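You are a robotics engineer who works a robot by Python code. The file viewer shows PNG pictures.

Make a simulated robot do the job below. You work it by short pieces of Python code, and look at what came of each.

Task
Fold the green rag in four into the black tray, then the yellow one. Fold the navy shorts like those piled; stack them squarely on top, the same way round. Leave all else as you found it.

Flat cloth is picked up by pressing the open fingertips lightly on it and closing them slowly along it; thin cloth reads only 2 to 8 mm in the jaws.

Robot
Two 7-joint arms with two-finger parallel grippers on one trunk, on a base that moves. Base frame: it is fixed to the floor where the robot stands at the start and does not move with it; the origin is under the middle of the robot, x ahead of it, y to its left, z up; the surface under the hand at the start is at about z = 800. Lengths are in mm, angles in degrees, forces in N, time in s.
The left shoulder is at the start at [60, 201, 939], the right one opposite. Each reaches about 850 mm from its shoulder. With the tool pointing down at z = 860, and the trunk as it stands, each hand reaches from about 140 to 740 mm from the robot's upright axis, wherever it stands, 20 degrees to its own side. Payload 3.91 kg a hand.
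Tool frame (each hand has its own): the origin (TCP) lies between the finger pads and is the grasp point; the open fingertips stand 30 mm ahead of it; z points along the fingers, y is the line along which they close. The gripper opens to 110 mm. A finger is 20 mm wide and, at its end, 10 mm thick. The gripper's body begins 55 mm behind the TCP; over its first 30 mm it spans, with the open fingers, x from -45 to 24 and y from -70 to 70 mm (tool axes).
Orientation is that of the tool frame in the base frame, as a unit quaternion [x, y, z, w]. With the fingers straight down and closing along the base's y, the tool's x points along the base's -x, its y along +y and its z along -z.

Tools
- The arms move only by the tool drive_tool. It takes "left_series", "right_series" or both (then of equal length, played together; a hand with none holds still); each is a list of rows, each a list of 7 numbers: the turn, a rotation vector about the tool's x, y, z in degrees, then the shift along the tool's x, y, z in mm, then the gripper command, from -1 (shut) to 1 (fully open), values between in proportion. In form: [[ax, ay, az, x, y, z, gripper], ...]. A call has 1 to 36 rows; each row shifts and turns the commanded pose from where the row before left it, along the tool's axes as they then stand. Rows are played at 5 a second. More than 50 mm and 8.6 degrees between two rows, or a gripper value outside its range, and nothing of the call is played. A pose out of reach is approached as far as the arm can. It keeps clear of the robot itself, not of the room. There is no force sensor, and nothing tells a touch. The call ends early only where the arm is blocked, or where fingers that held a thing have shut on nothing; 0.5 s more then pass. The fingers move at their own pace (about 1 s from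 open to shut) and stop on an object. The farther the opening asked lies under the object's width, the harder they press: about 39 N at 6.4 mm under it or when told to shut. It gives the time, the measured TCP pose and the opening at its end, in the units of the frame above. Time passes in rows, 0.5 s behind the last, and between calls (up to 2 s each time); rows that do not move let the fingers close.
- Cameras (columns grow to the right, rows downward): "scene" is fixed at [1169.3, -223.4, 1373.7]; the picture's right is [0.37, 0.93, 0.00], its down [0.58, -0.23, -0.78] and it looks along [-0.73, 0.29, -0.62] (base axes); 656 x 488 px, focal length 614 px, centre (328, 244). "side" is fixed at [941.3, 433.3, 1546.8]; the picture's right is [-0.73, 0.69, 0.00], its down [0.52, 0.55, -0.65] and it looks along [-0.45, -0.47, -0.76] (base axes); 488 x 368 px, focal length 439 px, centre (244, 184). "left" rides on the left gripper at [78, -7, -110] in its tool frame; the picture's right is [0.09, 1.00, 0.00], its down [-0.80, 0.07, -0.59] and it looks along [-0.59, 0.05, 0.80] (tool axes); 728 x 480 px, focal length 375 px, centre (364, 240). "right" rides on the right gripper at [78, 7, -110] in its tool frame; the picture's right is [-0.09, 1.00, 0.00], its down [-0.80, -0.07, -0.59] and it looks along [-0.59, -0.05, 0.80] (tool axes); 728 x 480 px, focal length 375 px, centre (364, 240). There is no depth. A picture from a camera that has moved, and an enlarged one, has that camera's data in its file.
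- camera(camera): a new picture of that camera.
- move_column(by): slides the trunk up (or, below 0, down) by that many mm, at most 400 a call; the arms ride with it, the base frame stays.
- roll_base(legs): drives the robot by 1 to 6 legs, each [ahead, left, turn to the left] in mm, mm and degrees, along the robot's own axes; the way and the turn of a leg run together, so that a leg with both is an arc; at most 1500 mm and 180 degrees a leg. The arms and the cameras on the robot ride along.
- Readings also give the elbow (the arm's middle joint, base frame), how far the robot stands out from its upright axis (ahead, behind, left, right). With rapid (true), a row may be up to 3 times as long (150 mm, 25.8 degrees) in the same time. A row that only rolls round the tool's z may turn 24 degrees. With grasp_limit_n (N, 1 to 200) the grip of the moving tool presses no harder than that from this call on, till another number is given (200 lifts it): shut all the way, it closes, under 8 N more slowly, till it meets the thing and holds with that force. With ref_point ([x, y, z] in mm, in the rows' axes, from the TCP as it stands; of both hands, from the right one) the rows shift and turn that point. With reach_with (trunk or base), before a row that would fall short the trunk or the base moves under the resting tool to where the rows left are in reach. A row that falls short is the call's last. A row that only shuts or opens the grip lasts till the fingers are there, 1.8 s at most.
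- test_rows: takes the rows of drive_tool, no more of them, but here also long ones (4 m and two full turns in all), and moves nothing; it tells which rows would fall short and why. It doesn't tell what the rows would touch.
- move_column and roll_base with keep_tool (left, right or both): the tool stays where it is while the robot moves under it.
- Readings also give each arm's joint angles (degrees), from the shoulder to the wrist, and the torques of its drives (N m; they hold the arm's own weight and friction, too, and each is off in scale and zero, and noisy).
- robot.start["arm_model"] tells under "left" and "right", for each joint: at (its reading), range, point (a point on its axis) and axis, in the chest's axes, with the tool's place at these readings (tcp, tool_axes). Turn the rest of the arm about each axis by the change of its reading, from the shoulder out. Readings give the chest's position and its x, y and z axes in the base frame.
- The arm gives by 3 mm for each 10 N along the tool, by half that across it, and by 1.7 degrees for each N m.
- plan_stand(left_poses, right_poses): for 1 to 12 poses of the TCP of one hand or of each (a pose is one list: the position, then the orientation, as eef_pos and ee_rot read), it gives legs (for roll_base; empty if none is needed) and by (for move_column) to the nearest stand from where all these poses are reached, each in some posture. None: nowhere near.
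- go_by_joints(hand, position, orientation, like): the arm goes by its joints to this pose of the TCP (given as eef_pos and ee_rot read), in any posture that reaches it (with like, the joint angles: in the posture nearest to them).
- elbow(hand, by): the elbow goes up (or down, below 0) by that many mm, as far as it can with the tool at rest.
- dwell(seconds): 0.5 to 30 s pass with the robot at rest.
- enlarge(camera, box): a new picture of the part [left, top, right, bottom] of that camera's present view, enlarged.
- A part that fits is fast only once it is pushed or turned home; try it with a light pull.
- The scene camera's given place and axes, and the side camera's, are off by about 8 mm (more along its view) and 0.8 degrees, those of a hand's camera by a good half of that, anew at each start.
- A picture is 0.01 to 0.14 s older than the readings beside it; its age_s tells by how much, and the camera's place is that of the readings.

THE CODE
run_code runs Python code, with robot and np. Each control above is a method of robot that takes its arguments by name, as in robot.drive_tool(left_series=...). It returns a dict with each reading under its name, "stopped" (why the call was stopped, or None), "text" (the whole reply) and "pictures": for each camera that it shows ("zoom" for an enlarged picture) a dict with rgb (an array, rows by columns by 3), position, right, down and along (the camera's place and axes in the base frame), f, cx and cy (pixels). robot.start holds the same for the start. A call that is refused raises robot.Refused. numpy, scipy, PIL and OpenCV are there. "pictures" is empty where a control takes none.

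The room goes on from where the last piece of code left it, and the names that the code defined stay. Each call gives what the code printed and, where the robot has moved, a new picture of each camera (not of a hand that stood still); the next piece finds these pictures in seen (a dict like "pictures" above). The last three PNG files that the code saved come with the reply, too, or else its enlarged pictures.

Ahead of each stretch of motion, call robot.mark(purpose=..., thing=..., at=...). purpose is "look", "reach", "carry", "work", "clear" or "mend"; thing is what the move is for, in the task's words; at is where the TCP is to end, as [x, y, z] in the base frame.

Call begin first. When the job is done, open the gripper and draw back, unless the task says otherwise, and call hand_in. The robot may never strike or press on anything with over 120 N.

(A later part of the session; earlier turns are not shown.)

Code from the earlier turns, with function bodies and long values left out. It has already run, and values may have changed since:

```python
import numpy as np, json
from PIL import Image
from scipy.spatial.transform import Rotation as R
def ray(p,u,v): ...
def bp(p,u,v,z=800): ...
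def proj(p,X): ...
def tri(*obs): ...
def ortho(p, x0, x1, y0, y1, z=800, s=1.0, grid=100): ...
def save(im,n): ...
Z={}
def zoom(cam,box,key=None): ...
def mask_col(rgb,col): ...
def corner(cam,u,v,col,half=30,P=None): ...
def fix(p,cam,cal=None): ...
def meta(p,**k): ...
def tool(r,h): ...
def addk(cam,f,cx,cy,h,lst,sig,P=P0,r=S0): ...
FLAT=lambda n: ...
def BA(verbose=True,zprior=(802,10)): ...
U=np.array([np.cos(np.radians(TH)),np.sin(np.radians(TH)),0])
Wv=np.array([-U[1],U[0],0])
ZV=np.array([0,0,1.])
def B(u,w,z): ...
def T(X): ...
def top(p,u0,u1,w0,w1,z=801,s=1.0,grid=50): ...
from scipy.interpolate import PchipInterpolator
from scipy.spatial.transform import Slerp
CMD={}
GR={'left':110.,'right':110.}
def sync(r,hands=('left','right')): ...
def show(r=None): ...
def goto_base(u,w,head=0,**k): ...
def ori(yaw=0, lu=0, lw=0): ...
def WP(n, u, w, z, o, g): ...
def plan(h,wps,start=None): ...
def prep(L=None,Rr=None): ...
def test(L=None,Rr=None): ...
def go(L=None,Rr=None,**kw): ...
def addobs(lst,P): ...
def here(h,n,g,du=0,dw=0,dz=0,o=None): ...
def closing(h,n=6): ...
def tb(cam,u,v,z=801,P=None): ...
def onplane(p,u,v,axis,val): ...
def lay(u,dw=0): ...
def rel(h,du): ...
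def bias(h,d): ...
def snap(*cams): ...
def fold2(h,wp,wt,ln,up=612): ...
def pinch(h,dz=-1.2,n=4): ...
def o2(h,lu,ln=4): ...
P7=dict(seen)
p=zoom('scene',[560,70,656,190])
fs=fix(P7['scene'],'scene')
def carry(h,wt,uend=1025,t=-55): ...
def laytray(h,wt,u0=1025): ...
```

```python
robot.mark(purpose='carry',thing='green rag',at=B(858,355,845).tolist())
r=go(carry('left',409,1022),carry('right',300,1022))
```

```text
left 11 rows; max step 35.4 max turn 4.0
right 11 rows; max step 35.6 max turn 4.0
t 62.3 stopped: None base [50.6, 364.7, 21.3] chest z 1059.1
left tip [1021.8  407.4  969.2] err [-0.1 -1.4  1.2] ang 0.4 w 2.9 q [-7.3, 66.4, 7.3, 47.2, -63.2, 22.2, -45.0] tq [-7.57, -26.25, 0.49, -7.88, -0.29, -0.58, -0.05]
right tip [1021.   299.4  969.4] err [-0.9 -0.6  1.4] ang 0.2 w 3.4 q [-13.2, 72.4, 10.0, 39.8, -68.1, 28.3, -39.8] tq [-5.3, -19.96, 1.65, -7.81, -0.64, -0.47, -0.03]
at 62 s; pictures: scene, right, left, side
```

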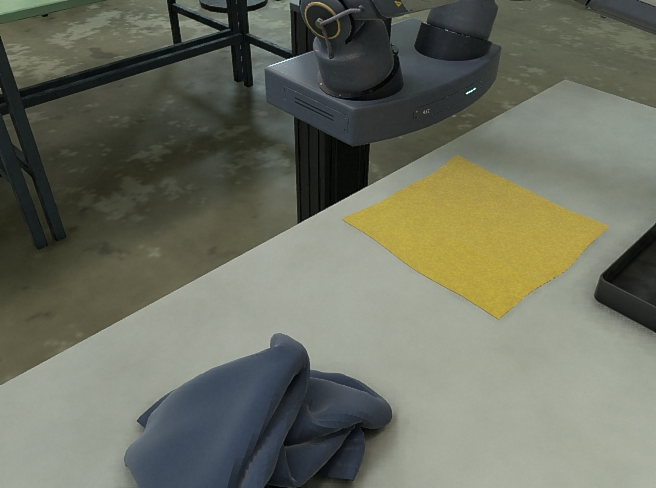

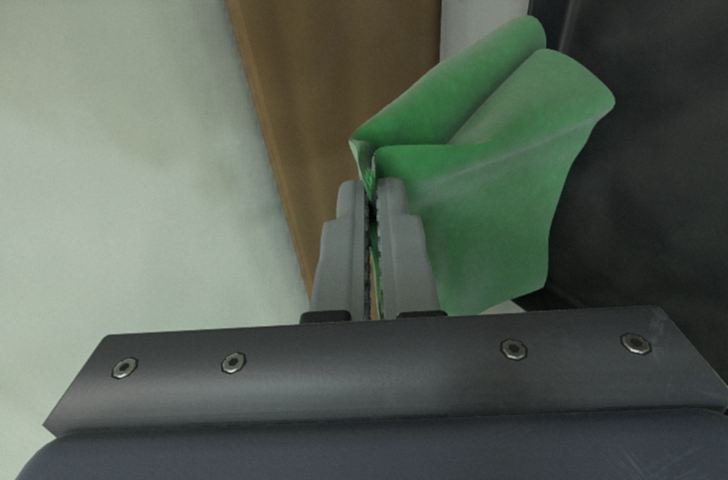

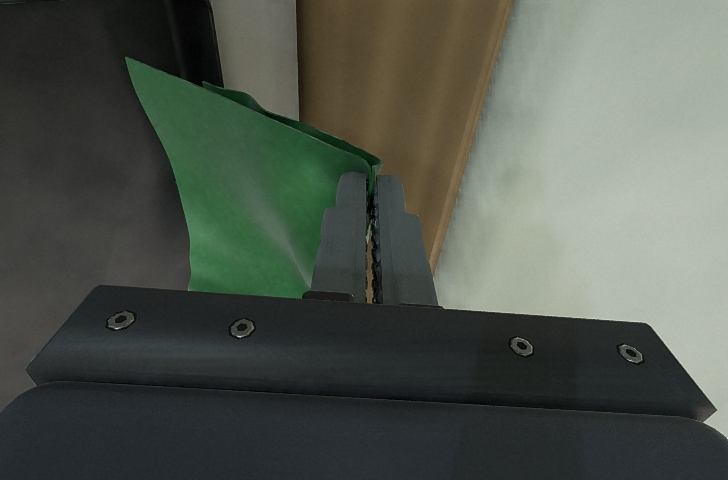

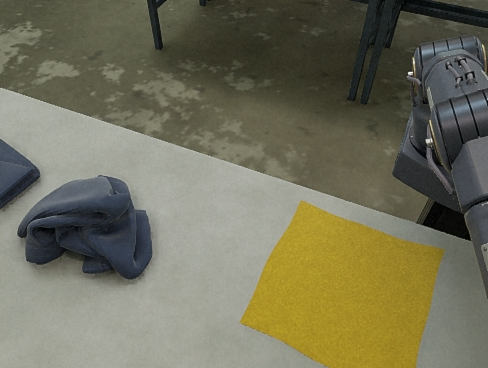

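```python
P8=dict(seen)
p=zoom('left',[100,30,420,240]);save(p['rgb'],'a.png')
p=zoom('right',[320,0,660,330]);save(p['rgb'],'b.png')
fl=fix(P8['left'],'left');fr=fix(P8['right'],'right')
for q in((126,58),(203,82),(381,160)): print(q,[onplane(fl,*q,1,w) for w in(420,435,450)])
for q in((615,100),(540,50),(530,15),(548,287)): print(q,[onplane(fr,*q,1,w) for w in((275,290,305) if q[1]<200 else(420,440))])
print(tri((fl,126,58),(fr,548,287)),T(tri((fl,126,58),(fr,548,287))[0]))
```

```text
(126, 58) [array([1023. ,  420. ,  786.8]), array([999.4, 435. , 838.3]), array([975.7, 450. , 889.8])]
(203, 82) [array([1031.2,  420. ,  847.9]), array([1005.9,  435. ,  886.9]), array([980.6, 450. , 925.8])]
(381, 160) [array([1028. ,  420. ,  967.5]), array([1003.3,  435. ,  981.9]), array([978.7, 450. , 996.3])]
(615, 100) [array([981.9, 275. , 873.1]), array([998. , 290. , 834.2]), array([1014.2,  305. ,  795.2])]
(540, 50) [array([1047. ,  275. ,  830.5]), array([1078.4,  290. ,  781.6]), array([1109.8,  305. ,  732.7])]
(530, 15) [array([1106.6,  275. ,  759.1]), array([1151.9,  290. ,  693.6]), array([1197.2,  305. ,  628. ])]
(548, 287) [array([995.8, 420. , 843.2]), array([1003.7,  440. ,  824.4])]
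(array([770.58873725, 772.72819299, 831.305555  ]), [[-1.8, 0.1], [-1.1, -0.3]]) [1001.69283865  433.04424626  831.305555  ]
at 64 s; pictures: a.png, b.png
```

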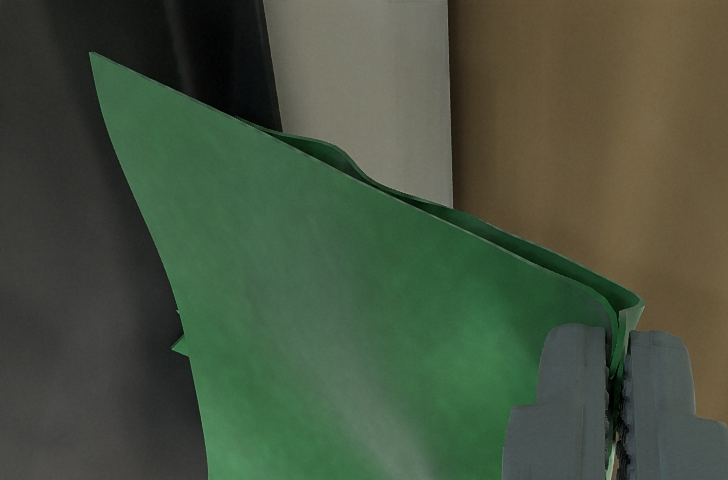

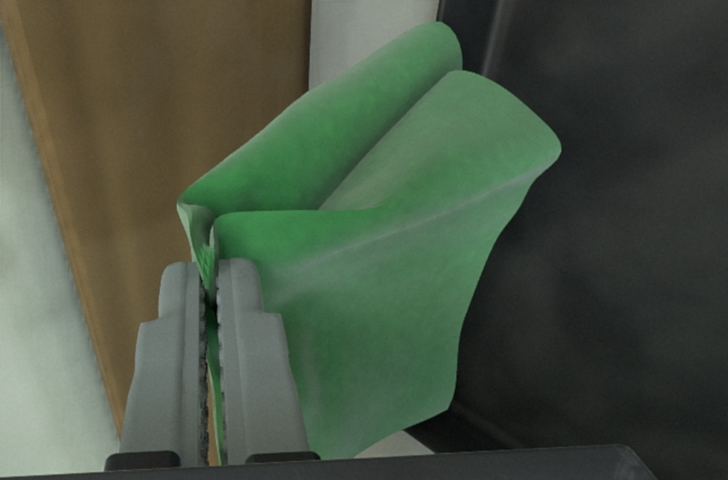

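```python
p=zoom('left',[140,130,240,210]);save(p['rgb'],'a.png')
for q in((175.6,183),(178,167)): print(q,[onplane(fl,*q,2,z) for z in(803,815,830,845)])
p=zoom('left',[330,140,420,220]);save(p['rgb'],'b.png')
Image.fromarray(P7['left']['rgb'][30:310,240:420]).resize((720,1120),Image.LANCZOS).save('c.png')
```

```text
(175.6, 183) [array([1023.9,  339.9,  803. ]), array([1018. ,  347.7,  815. ]), array([1010.6,  357.5,  830. ]), array([1003.2,  367.3,  845. ])]
(178, 167) [array([1028.7,  351. ,  803. ]), array([1022.5,  358.2,  815. ]), array([1014.8,  367.3,  830. ]), array([1007. ,  376.4,  845. ])]
at 64 s; pictures: a.png, b.png, c.png
```

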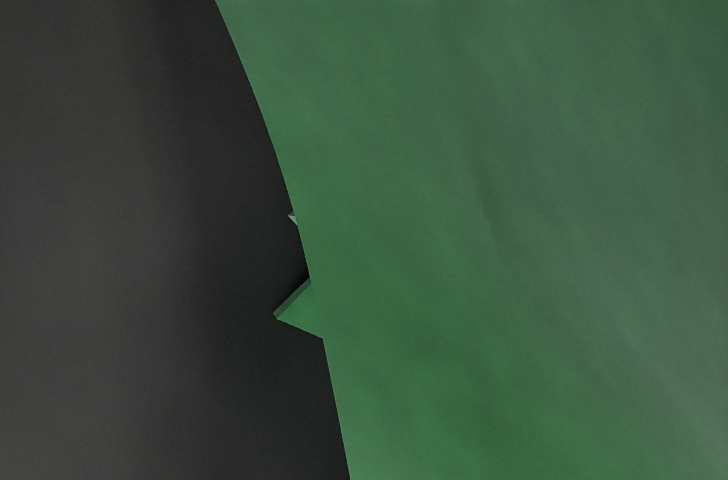

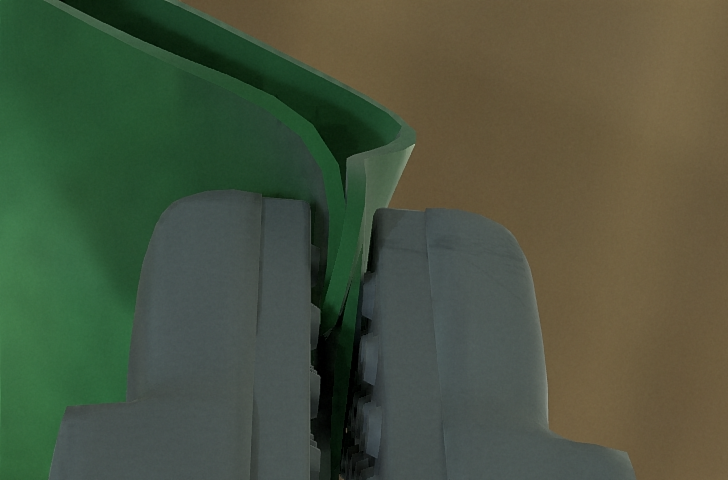

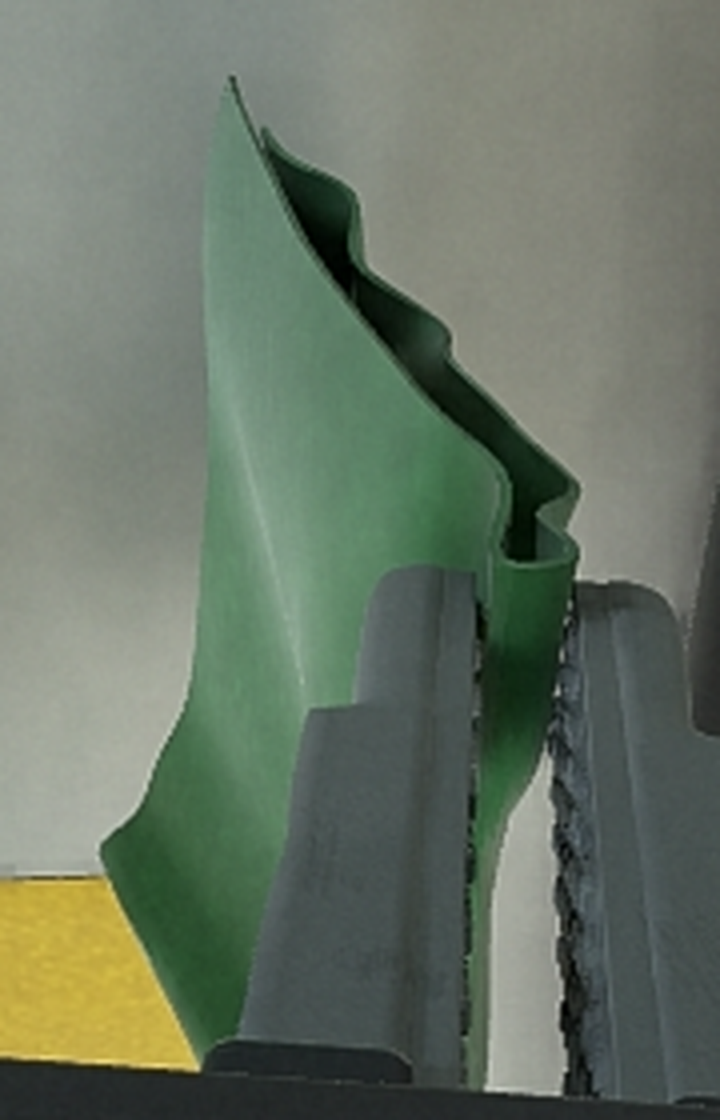

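```python
def Ru(a): return R.from_rotvec(np.radians(a)*U).as_matrix()
def Rw(a): return R.from_rotvec(np.radians(a)*Wv).as_matrix()
def Rz(a): return R.from_rotvec(np.radians(a)*ZV).as_matrix()
REL={'left':(B(0,54.5,0),o2('left',0)),'right':(B(0,-54.5,0),o2('right',0))}
def pair(lst,g=(0,0)):
    out=[]
    for h,gg in zip(('left','right'),g):
        out.append([(n,B(*c)+Q@REL[h][0],Q@REL[h][1],gg) for n,c,Q in lst])
    return out
path=[(4,(985,354,1025),Rw(-48)),(6,(800,320,1050),Ru(-18)@Rw(-22)),(6,(690,270,1045),Ru(-38)@Rw(-3))]
test(*pair(path))
```

```text
left 16 rows; max step 35.9 max turn 5.3
right 16 rows; max step 36.5 max turn 5.3
every row is in reach
at 64 s; pictures: scene, side
```

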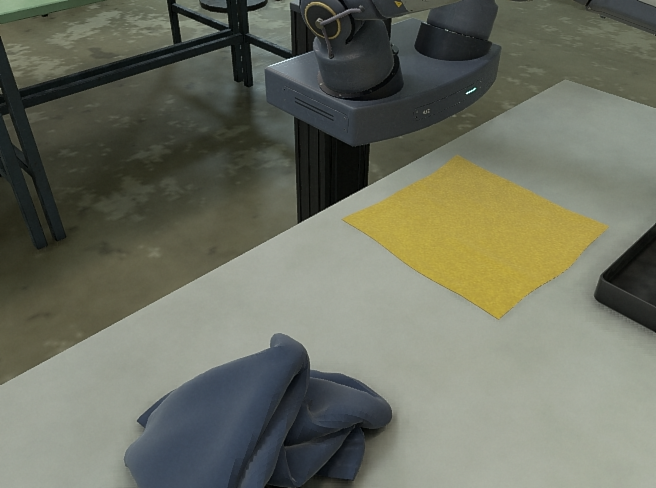

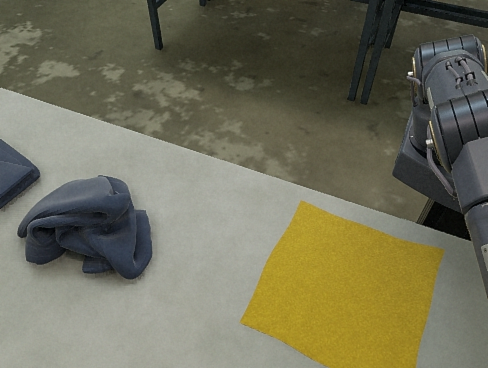

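```python
def pairframe():
    pl,Rl=CMD['left'];Q=Rl@REL['left'][1].T
    return T(pl+30*Rl[:,2]-Q@REL['left'][0]),Q
def pair(lst,g=None):
    g=g or (GR['left'],GR['right'])
    c0,Q0=pairframe();ts=np.r_[0,np.cumsum([a[0] for a in lst])];tt=np.arange(1,ts[-1]+1)
    C=PchipInterpolator(ts,np.array([c0]+[a[1] for a in lst],float))(tt);Qs=Slerp(ts,R.from_matrix([Q0]+[a[2] for a in lst]))(tt).as_matrix()
    return [[(1,B(*c)+Q@REL[h][0],Q@REL[h][1],gg) for c,Q in zip(C,Qs)] for h,gg in zip(('left','right'),g)]
robot.mark(purpose='mend',thing='green rag',at=B(690,330,1035).tolist())
r=go(*pair(path))
p=zoom('left',[250,0,500,240]);save(p['rgb'],'a.png')
```

```text
left 16 rows; max step 36.0 max turn 5.3
right 16 rows; max step 36.4 max turn 5.3
t 67.8 stopped: None base [50.6, 364.7, 21.3] chest z 1059.4
left tip [ 689.6  312.8 1011.4] err [-0.5 -0.2 -0. ] ang 0.5 w 2.9 q [19.3, 42.2, 47.3, 91.4, -13.3, 47.2, -64.9] tq [-5.35, -17.93, 3.22, -5.46, 0.45, -0.21, -0.03]
right tip [ 689.   227.4 1078.5] err [-1.1  0.2  0. ] ang 0.4 w 3.4 q [-27.9, 45.3, 12.5, 67.7, -51.5, 102.5, -48.0] tq [-4.07, -14.78, 2.05, -7.2, -1.01, 0.72, -0.02]
at 68 s; pictures: scene, right, left, side, a.png
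```

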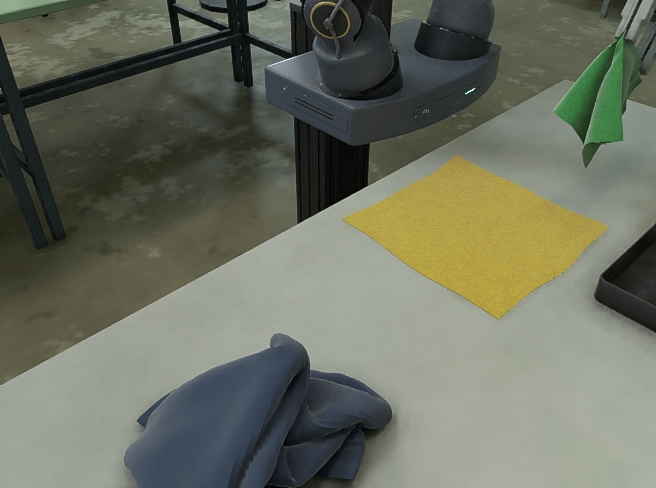

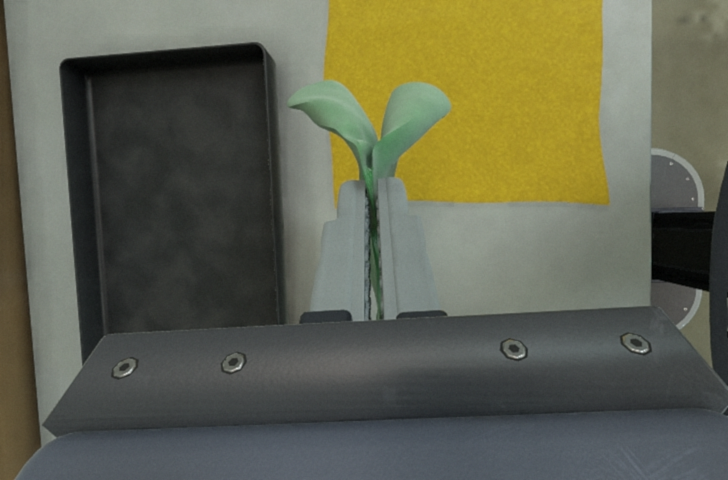

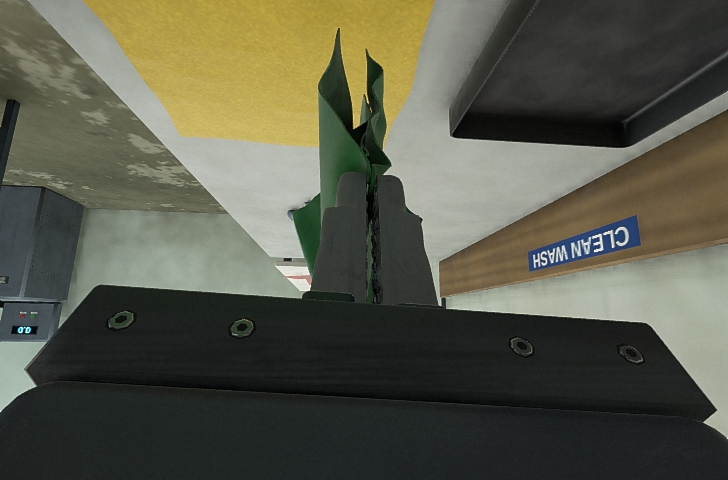

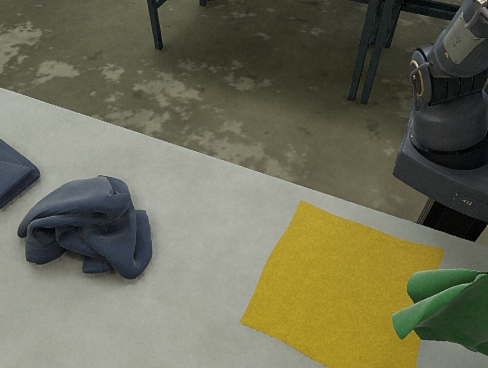

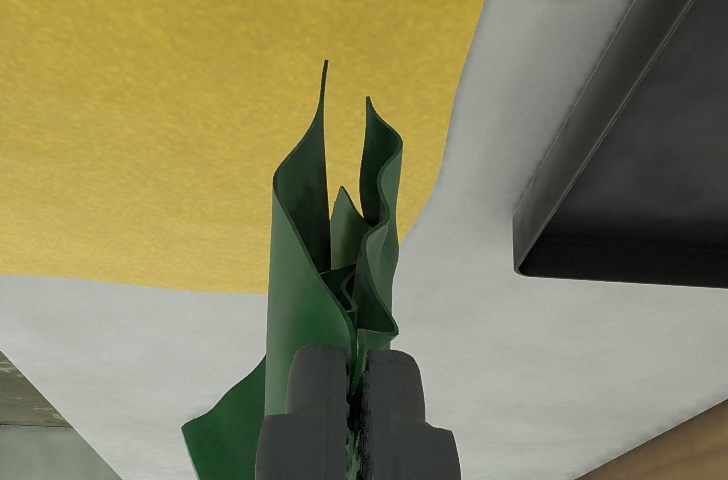

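```python
def along(h,n,g,d,o=None):
    p,Rm=CMD[h];t=T(p+(30+d)*Rm[:,2]);return WP(n,*t,Rm if o is None else o,g)
robot.mark(purpose='mend',thing='green rag',at=B(610,310,1200).tolist())
Rr_=[here('right',1,30),along('right',2,40,-35),WP(4,640,150,1110,ori(90,0,10),40),WP(7,560,90,1000,ori(90,0,-20),40)]
L_=[here('left',1,0),here('left',3,0),WP(10,610,310,1170,ori(-90,0,10),0)]
test(L_,Rr_)
r=go(L_,Rr_)
```

```text
left 14 rows; max step 30.7 max turn 3.2
right 14 rows; max step 38.4 max turn 6.0
every row is in reach
left 14 rows; max step 30.7 max turn 3.2
right 14 rows; max step 38.4 max turn 6.0
t 73.2 stopped: None base [50.6, 364.7, 21.3] chest z 1059.3
left tip [ 610.   308.3 1169.9] err [ 0.  -1.8 -0. ] ang 0.1 w 2.9 q [-13.8, 30.5, 38.1, 70.5, -24.9, 92.6, -40.0] tq [-5.26, -15.01, 1.81, -6.6, 0.25, -0.22, 0.01]
right tip [ 558.5   89.7 1000.4] err [-1.5 -0.4  0.3] ang 0.4 w 40.5 q [17.5, 7.9, 10.2, 110.0, -1.3, 62.2, -96.9] tq [-2.03, -8.21, 2.57, -6.01, 0.02, -0.01, 0.08]
at 73 s; pictures: scene, right, left, side
```

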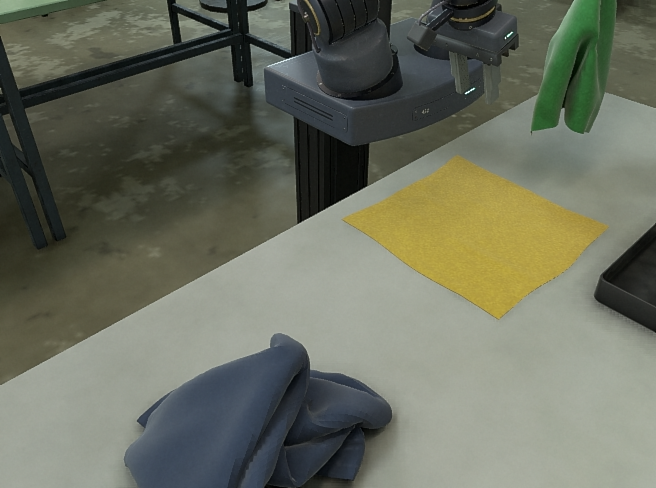

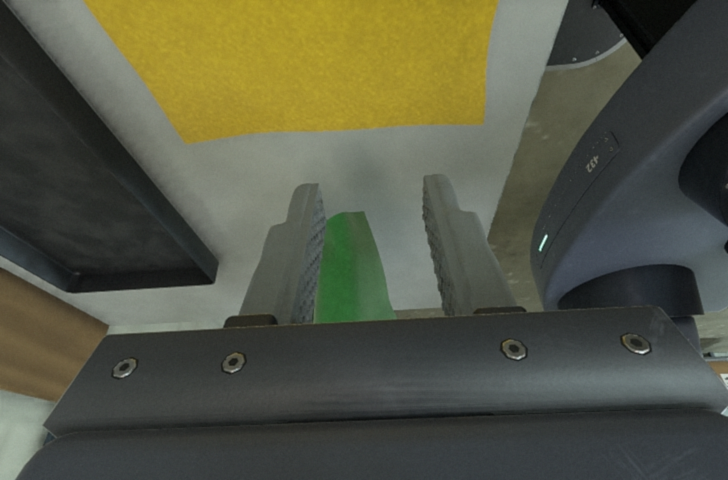

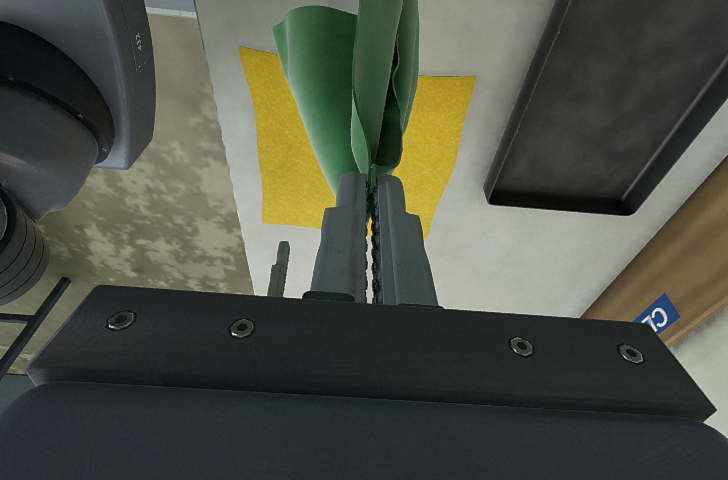

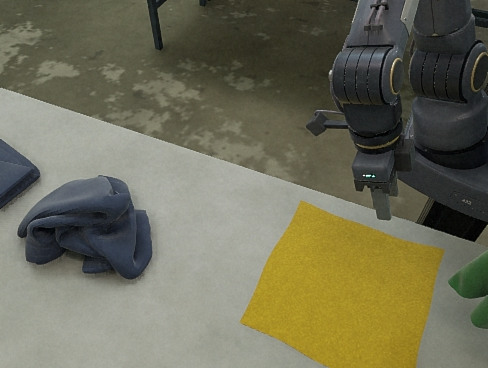

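```python
P9=dict(seen)
p=zoom('scene',[490,0,656,150]);save(p['rgb'],'a.png');Z['s9']=p;print(p['f'],p['cx'],p['cy'])
p=zoom('left',[230,0,500,200]);save(p['rgb'],'b.png')
p=zoom('side',[400,240,488,340]);save(p['rgb'],'c.png')
```

```text
1998.0 -411.1 793.8
at 77 s; pictures: a.png, b.png, c.png
```

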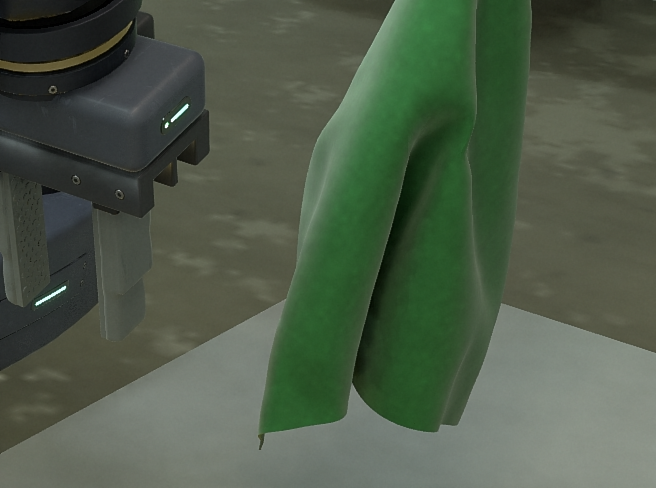

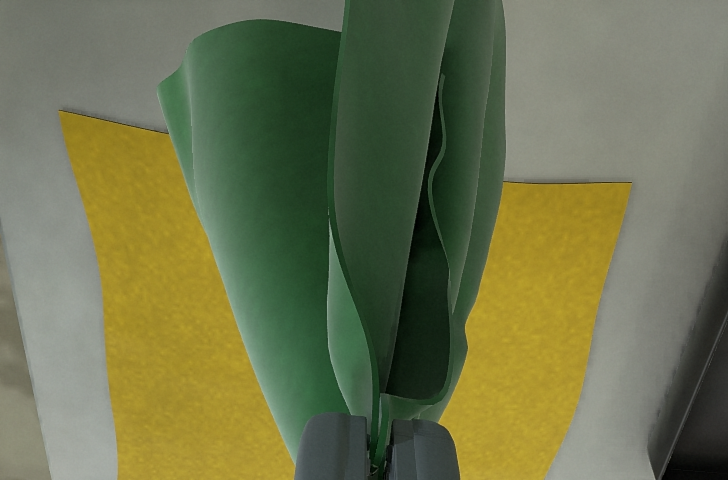

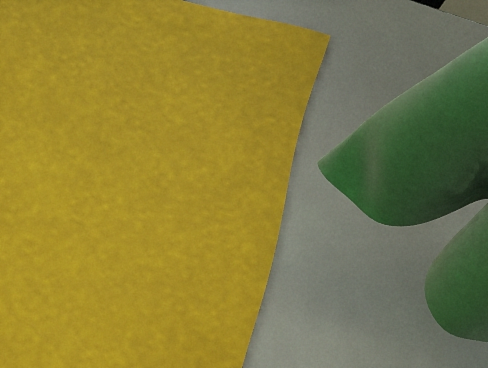

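```python
p=zoom('right',[250,170,470,330]);save(p['rgb'],'a.png');Z['r9']=p
p=zoom('scene',[515,90,605,150]);save(p['rgb'],'b.png');Z['s9b']=p
print(tri((fix(P9['scene'],'scene'),531.5,131),(fix(P9['right'],'right'),364,212),(fix(P9['left'],'left'),273,27),(fix(P9['side'],'side'),447,281)))
X=tri((fix(P9['scene'],'scene'),531.5,131),(fix(P9['right'],'right'),364,212))[0];print(T(X))
```

```text
(array([418.27131216, 442.75260855, 873.29350099]), [[-10.5, 3.1], [22.2, -4.3], [41.9, 24.1], [22.1, -0.5]])
[574.10238505 244.89634351 889.31434115]
at 78 s; pictures: a.png, b.png
```

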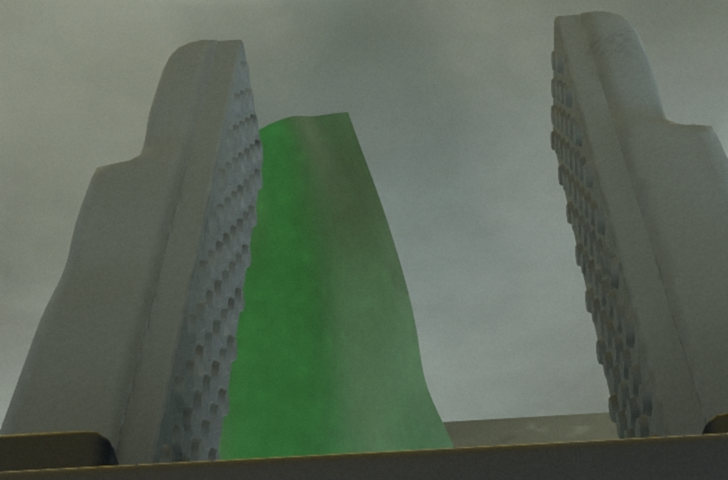

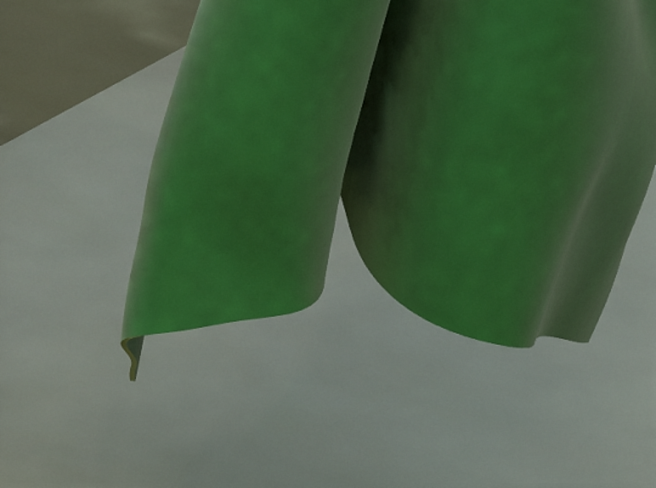

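```python
robot.mark(purpose='mend',thing='green rag',at=B(785,440,870).tolist())
L_=[WP(11,462,440,1160,ori(0,0,0),0),WP(3,505,440,1115,ori(0),0),WP(6,640,440,985,ori(0,3),0),WP(7,790,440,840,ori(0,8),0)]
test(L_)
r=go(L_)
P10=snap('right')
save(top(fix(P10['right'],'right'),400,850,230,690,z=805,s=1.5),'a.png')
p=zoom('scene',[490,60,656,200]);save(p['rgb'],'b.png')
```

```text
left 27 rows; max step 38.6 max turn 8.2
every row is in reach
left 27 rows; max step 38.6 max turn 8.2
t 84.3 stopped: None base [50.6, 364.7, 21.3] chest z 1059.7
left tip [790.1 438.6 840.1] err [ 0.  -1.5  0.1] ang 0.3 w 2.9 q [-0.4, 67.8, 18.2, 51.6, -36.2, 77.2, 23.6] tq [-8.11, -25.82, 1.54, -5.35, 0.09, 0.05, 0.05]
right tip [558.5  90.  999.9] err [-1.5 -0.2 -0.2] ang 0.4 w 40.5 q [17.6, 7.8, 10.2, 110.2, -1.3, 62.1, -97.0] tq [-1.82, -8.1, 2.54, -6.66, 0.13, 0.1, 0.02]
at 84 s; pictures: scene, left, side, a.png, b.png
```

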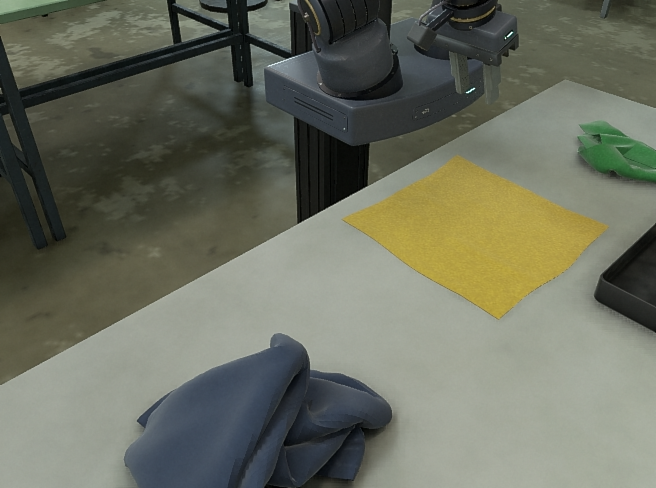

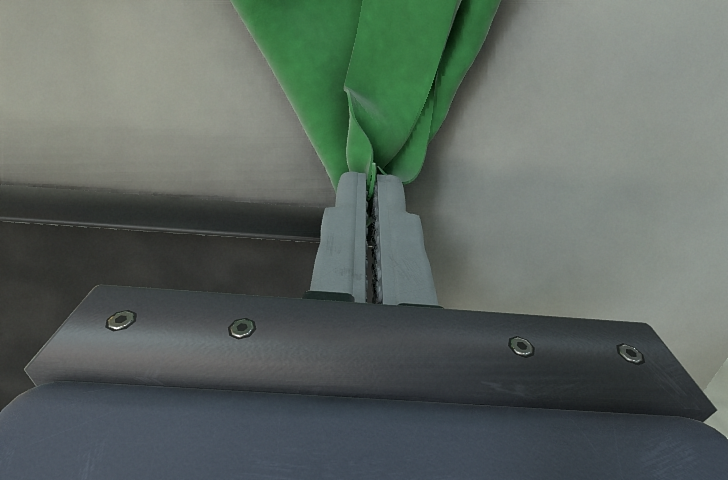

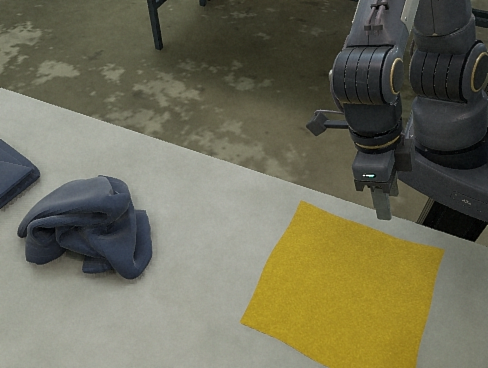

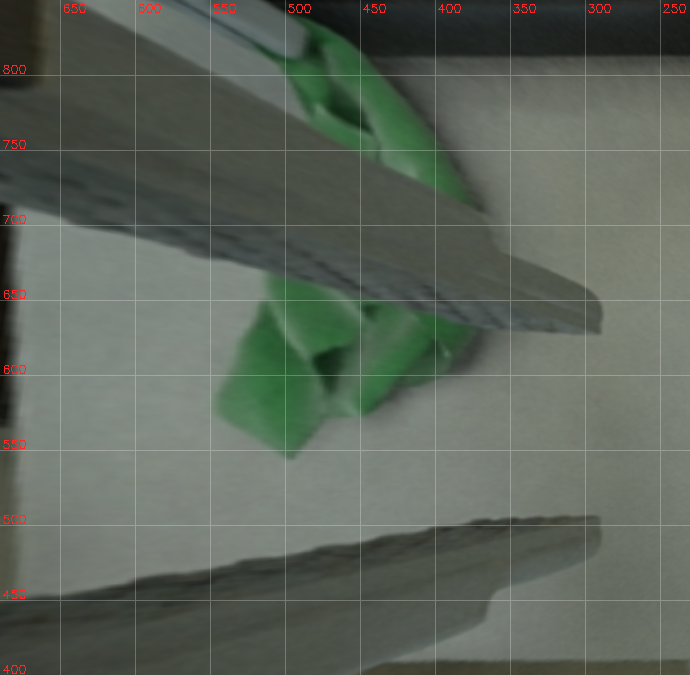

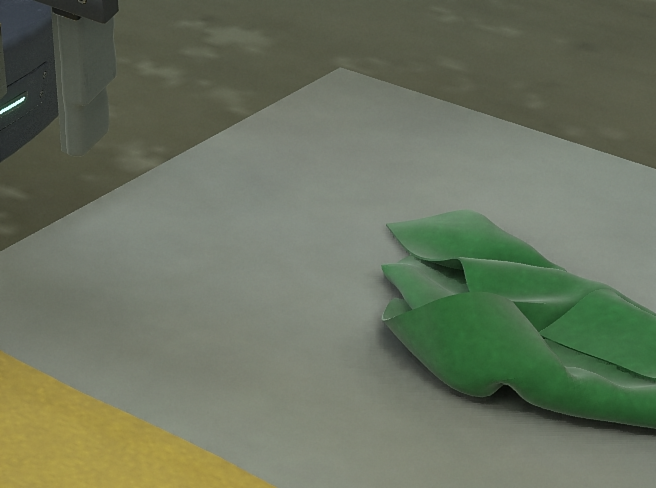

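```python
robot.mark(purpose='mend',thing='green rag',at=B(600,520,950).tolist())
L_=[here('left',1,36),along('left',2,40,-35),WP(9,600,545,925,ori(-60,0,0),40)]
Rr_=[WP(12,560,340,925,ori(60,0,0),40)]
r=go(L_,Rr_)
```

```text
left 12 rows; max step 44.8 max turn 6.7
right 12 rows; max step 22.6 max turn 3.0
t 87.9 stopped: None base [50.6, 364.7, 21.3] chest z 1059.9
left tip [600.2 545.2 924.9] err [ 0.1  0.2 -0.1] ang 0.3 w 39.5 q [25.9, 25.5, 34.6, 110.4, -41.3, 58.1, -28.2] tq [-5.17, -14.06, 1.81, -5.3, 0.05, 0.05, 0.03]
right tip [559.4 339.7 926.1] err [-0.8 -0.3  1.1] ang 0.4 w 40.5 q [-29.4, 38.5, 10.8, 104.3, -28.1, 54.0, -1.6] tq [-3.05, -12.02, 2.53, -5.4, -0.2, 0.03, 0.04]
at 88 s; pictures: scene, right, left, side
```

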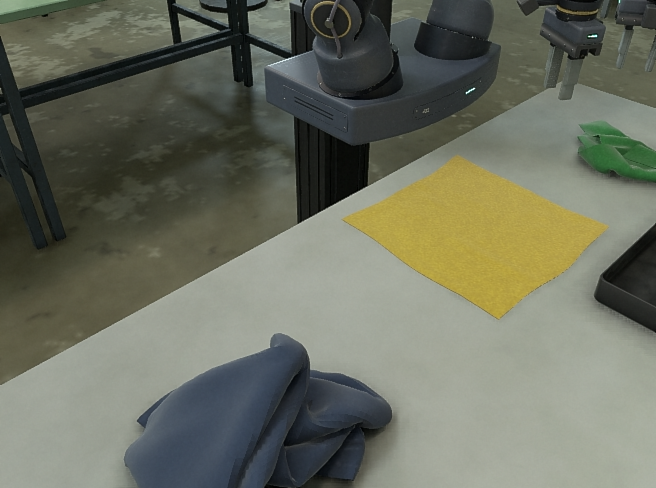

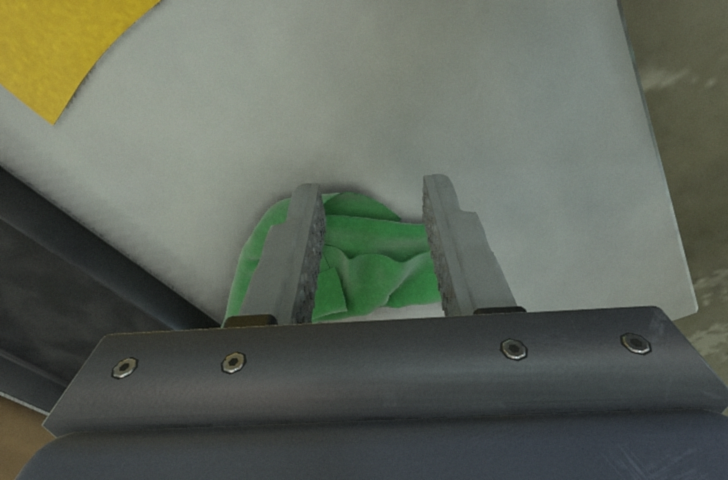

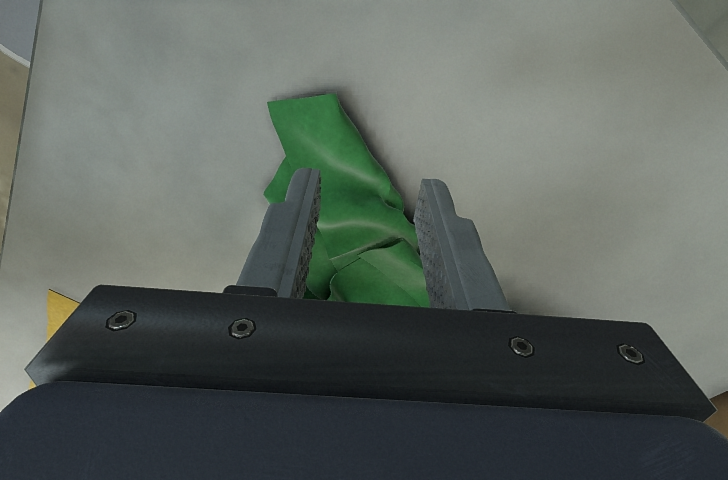

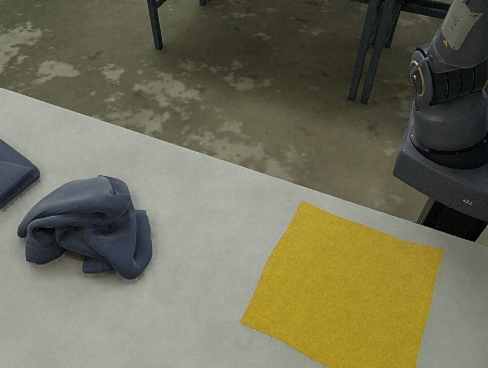

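```python
P11=dict(seen)
p=zoom('left',[230,80,480,310]);save(p['rgb'],'a.png');Z['l11']=p;print(p['f'],p['cx'],p['cy'])
p=zoom('right',[215,175,475,335]);save(p['rgb'],'b.png');Z['r11']=p;print(p['f'],p['cx'],p['cy'])
p=zoom('scene',[560,110,656,190]);save(p['rgb'],'c.png');Z['s11']=p;print(p['f'],p['cx'],p['cy'])
```

```text
782.4 382.8 333.9
1049.7 417.2 198.0
3746.2 -1344.8 817.4
at 88 s; pictures: a.png, b.png, c.png
```

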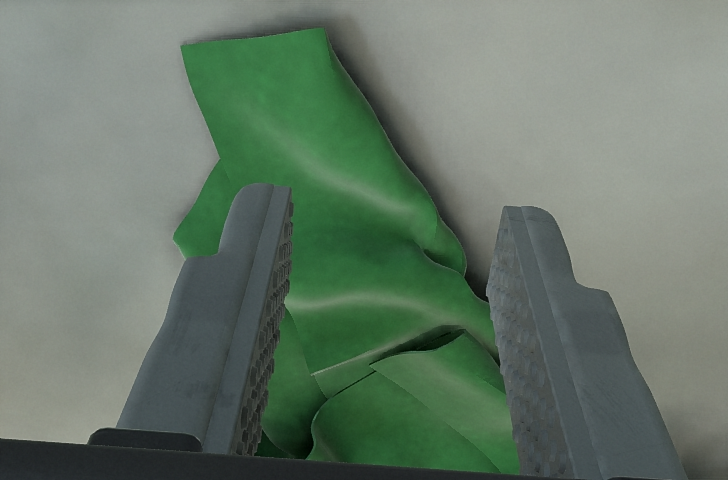

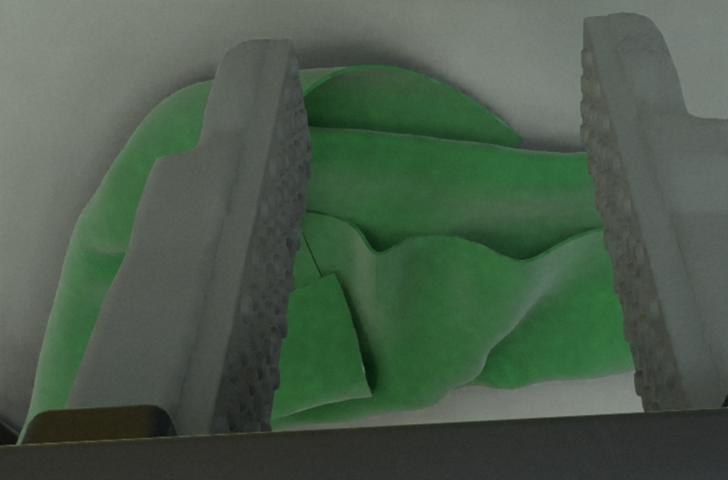

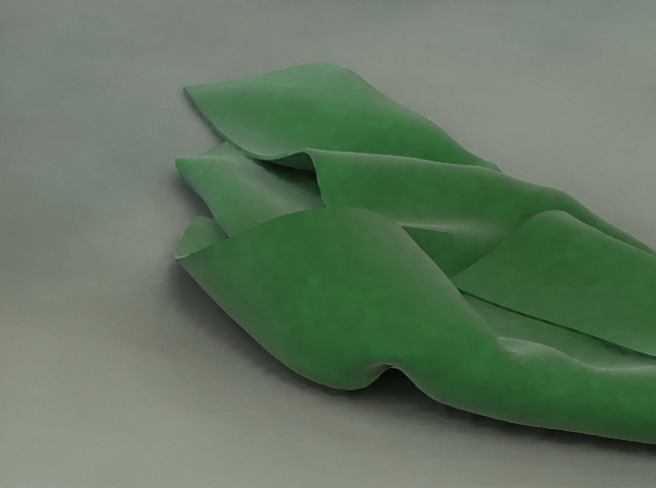

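```python
l=fix(Z['l11'],'left');rr=fix(Z['r11'],'right');s=fix(Z['s11'],'scene')
def TT(*o):
    X,e=tri(*o);print(T(X).round(1),e);return T(X)
TT((l,181,45),(s,184,87))
TT((l,325,28),(s,335,63))
TT((l,370,367),(s,455,275),(rr,335,273))
TT((l,465,330),(s,555,210),(rr,368,397))
TT((l,174,237),(s,176,160))
TT((rr,520,140),(s,205,217))
TT((rr,520,140),(s,178,258))
TT((rr,370,65),(s,178,258))
TT((l,312,375),(s,400,225))
save(np.hstack([top(fix(P11[c],c),500,820,330,590,z=812,s=2.2) for c in('left','right')]),'a.png')
p=zoom('scene',[568,135,628,180]);save(p['rgb'],'c.png')
```

```text
[542.3 508.  800.6] [[1.7, 0.4], [-1.6, -0.6]]
[576.5 541.7 810. ] [[-0.7, -0.2], [0.7, 0.1]]
[666.3 437.3 807.6] [[2.4, 1.3], [-7.9, 2.9], [0.4, 4.3]]
[679.8 478.6 819.5] [[-3.3, 4.5], [9.2, 3.3], [8.4, -2.1]]
[571.6 446.3 807.4] [[1.4, 0.3], [-1.5, -0.5]]
[592.3 430.1 801.1] [[-0.2, 0.9], [-0.9, 0.4]]
[591.5 433.2 787.6] [[4.2, -17.6], [17.7, -7.2]]
[608.6 378.6 813.6] [[0.3, -1.2], [1.1, -0.4]]
[646.4 430.6 820.8] [[9.2, 2.3], [-13.4, -1.8]]
at 88 s; pictures: a.png, c.png
```

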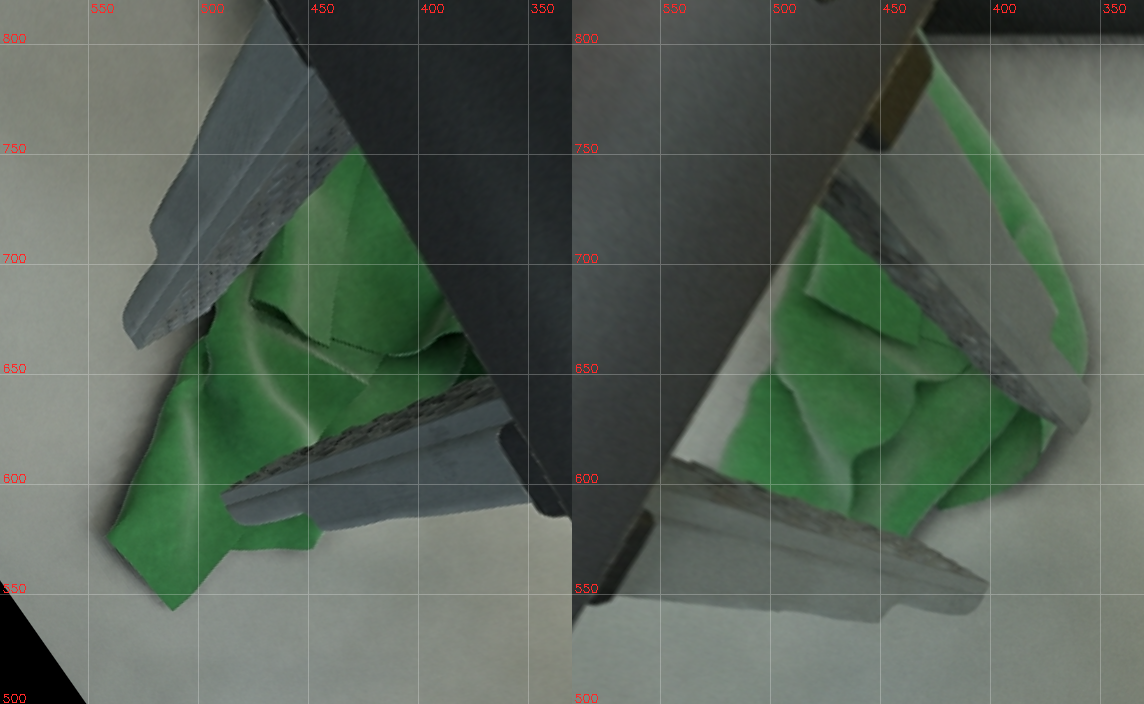

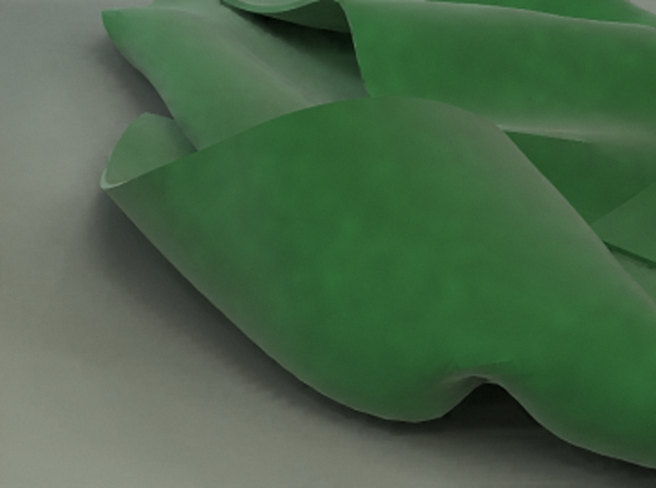

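```python
robot.mark(purpose='mend',thing='green rag',at=B(557,508,829).tolist())
OE=ori(-88,-2,0)
L_=[WP(7,557.5,508.5,825,OE,27),WP(3,557.5,508.5,799.3,OE,27)]
Rr_=[WP(10,665,350,895,ori(15),80)]
r=go(L_,Rr_)
```

```text
left 10 rows; max step 22.1 max turn 4.0
right 10 rows; max step 11.0 max turn 4.5
t 90.2 stopped: None base [50.6, 364.7, 21.3] chest z 1059.2
left tip [557.7 508.8 801.6] err [0.2 0.2 2.3] ang 0.1 w 26.8 q [21.2, 40.3, 26.2, 123.7, -69.8, 39.6, -25.7] tq [-4.46, -12.77, 1.03, -2.77, -0.03, -0.12, 0.03]
right tip [664.6 349.6 895.9] err [-0.4 -0.5  0.9] ang 0.4 w 80.4 q [-30.3, 52.0, -0.8, 82.8, -19.8, 57.1, 27.4] tq [-4.3, -14.69, 1.93, -6.06, -0.17, 0.09, 0.02]
at 90 s; pictures: scene, right, left, side
```

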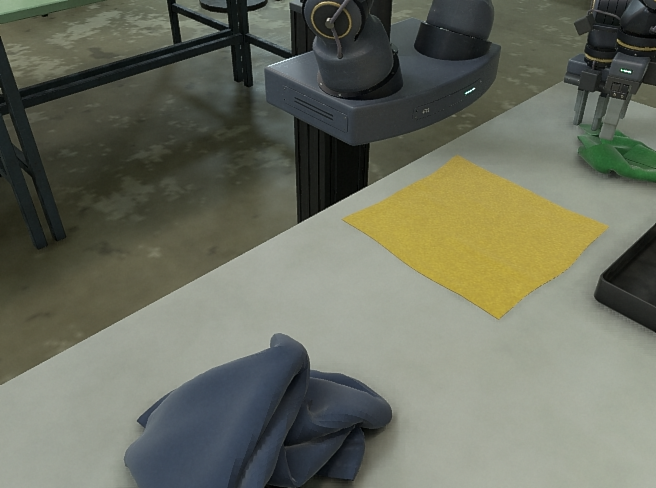

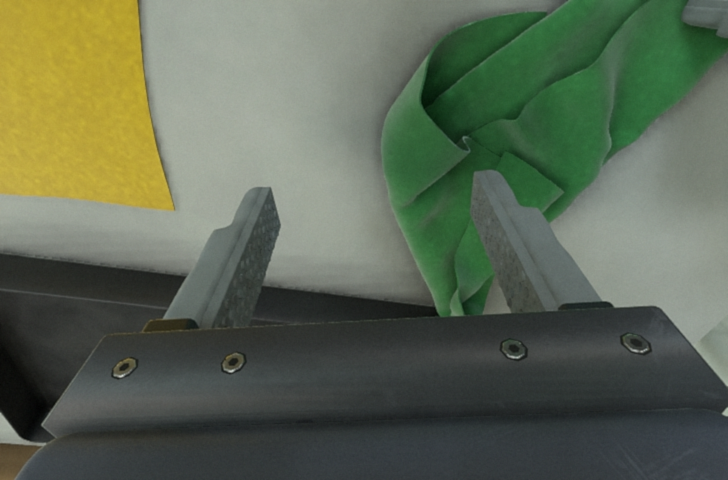

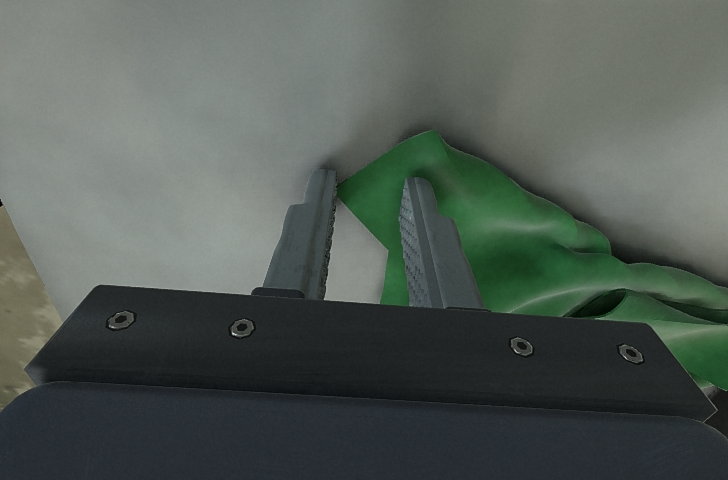

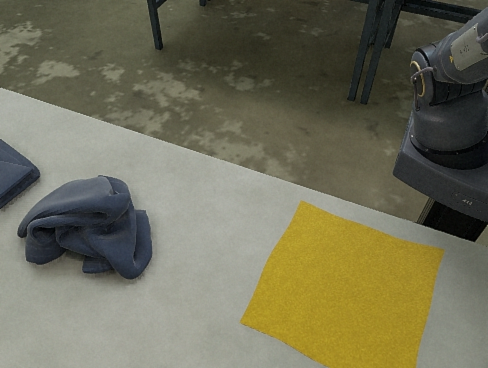

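```python
P12=dict(seen)
r=go([here('left',3,12),here('left',1,0)])
p=zoom('right',[370,30,600,230]);save(p['rgb'],'a.png');Z['r12']=p;print(p['f'],p['cx'],p['cy'])
p=zoom('left',[300,130,450,250]);save(p['rgb'],'b.png')
p=zoom('scene',[570,130,650,190]);save(p['rgb'],'c.png');Z['s12']=p
```

```text
left 4 rows; max step 0.0 max turn 0.0
t 97.0 stopped: None base [50.6, 364.7, 21.3] chest z 1059.1
left tip [559.  508.4 801.7] err [ 1.2 -0.3  2.4] ang 0.8 w 2.5 q [20.8, 40.2, 26.0, 123.9, -70.5, 39.4, -25.3] tq [-4.01, -11.73, 0.52, -1.21, 0.42, 0.3, 0.0]
right tip [664.3 349.4 896.1] err [-0.6 -0.6  1.1] ang 0.3 w 80.4 q [-30.4, 51.9, -0.8, 82.9, -19.9, 57.1, 27.3] tq [-4.39, -14.83, 2.46, -6.34, -0.19, 0.05, 0.03]
899.7 73.6 504.0
at 97 s; pictures: scene, left, side, a.png, b.png, c.png
```

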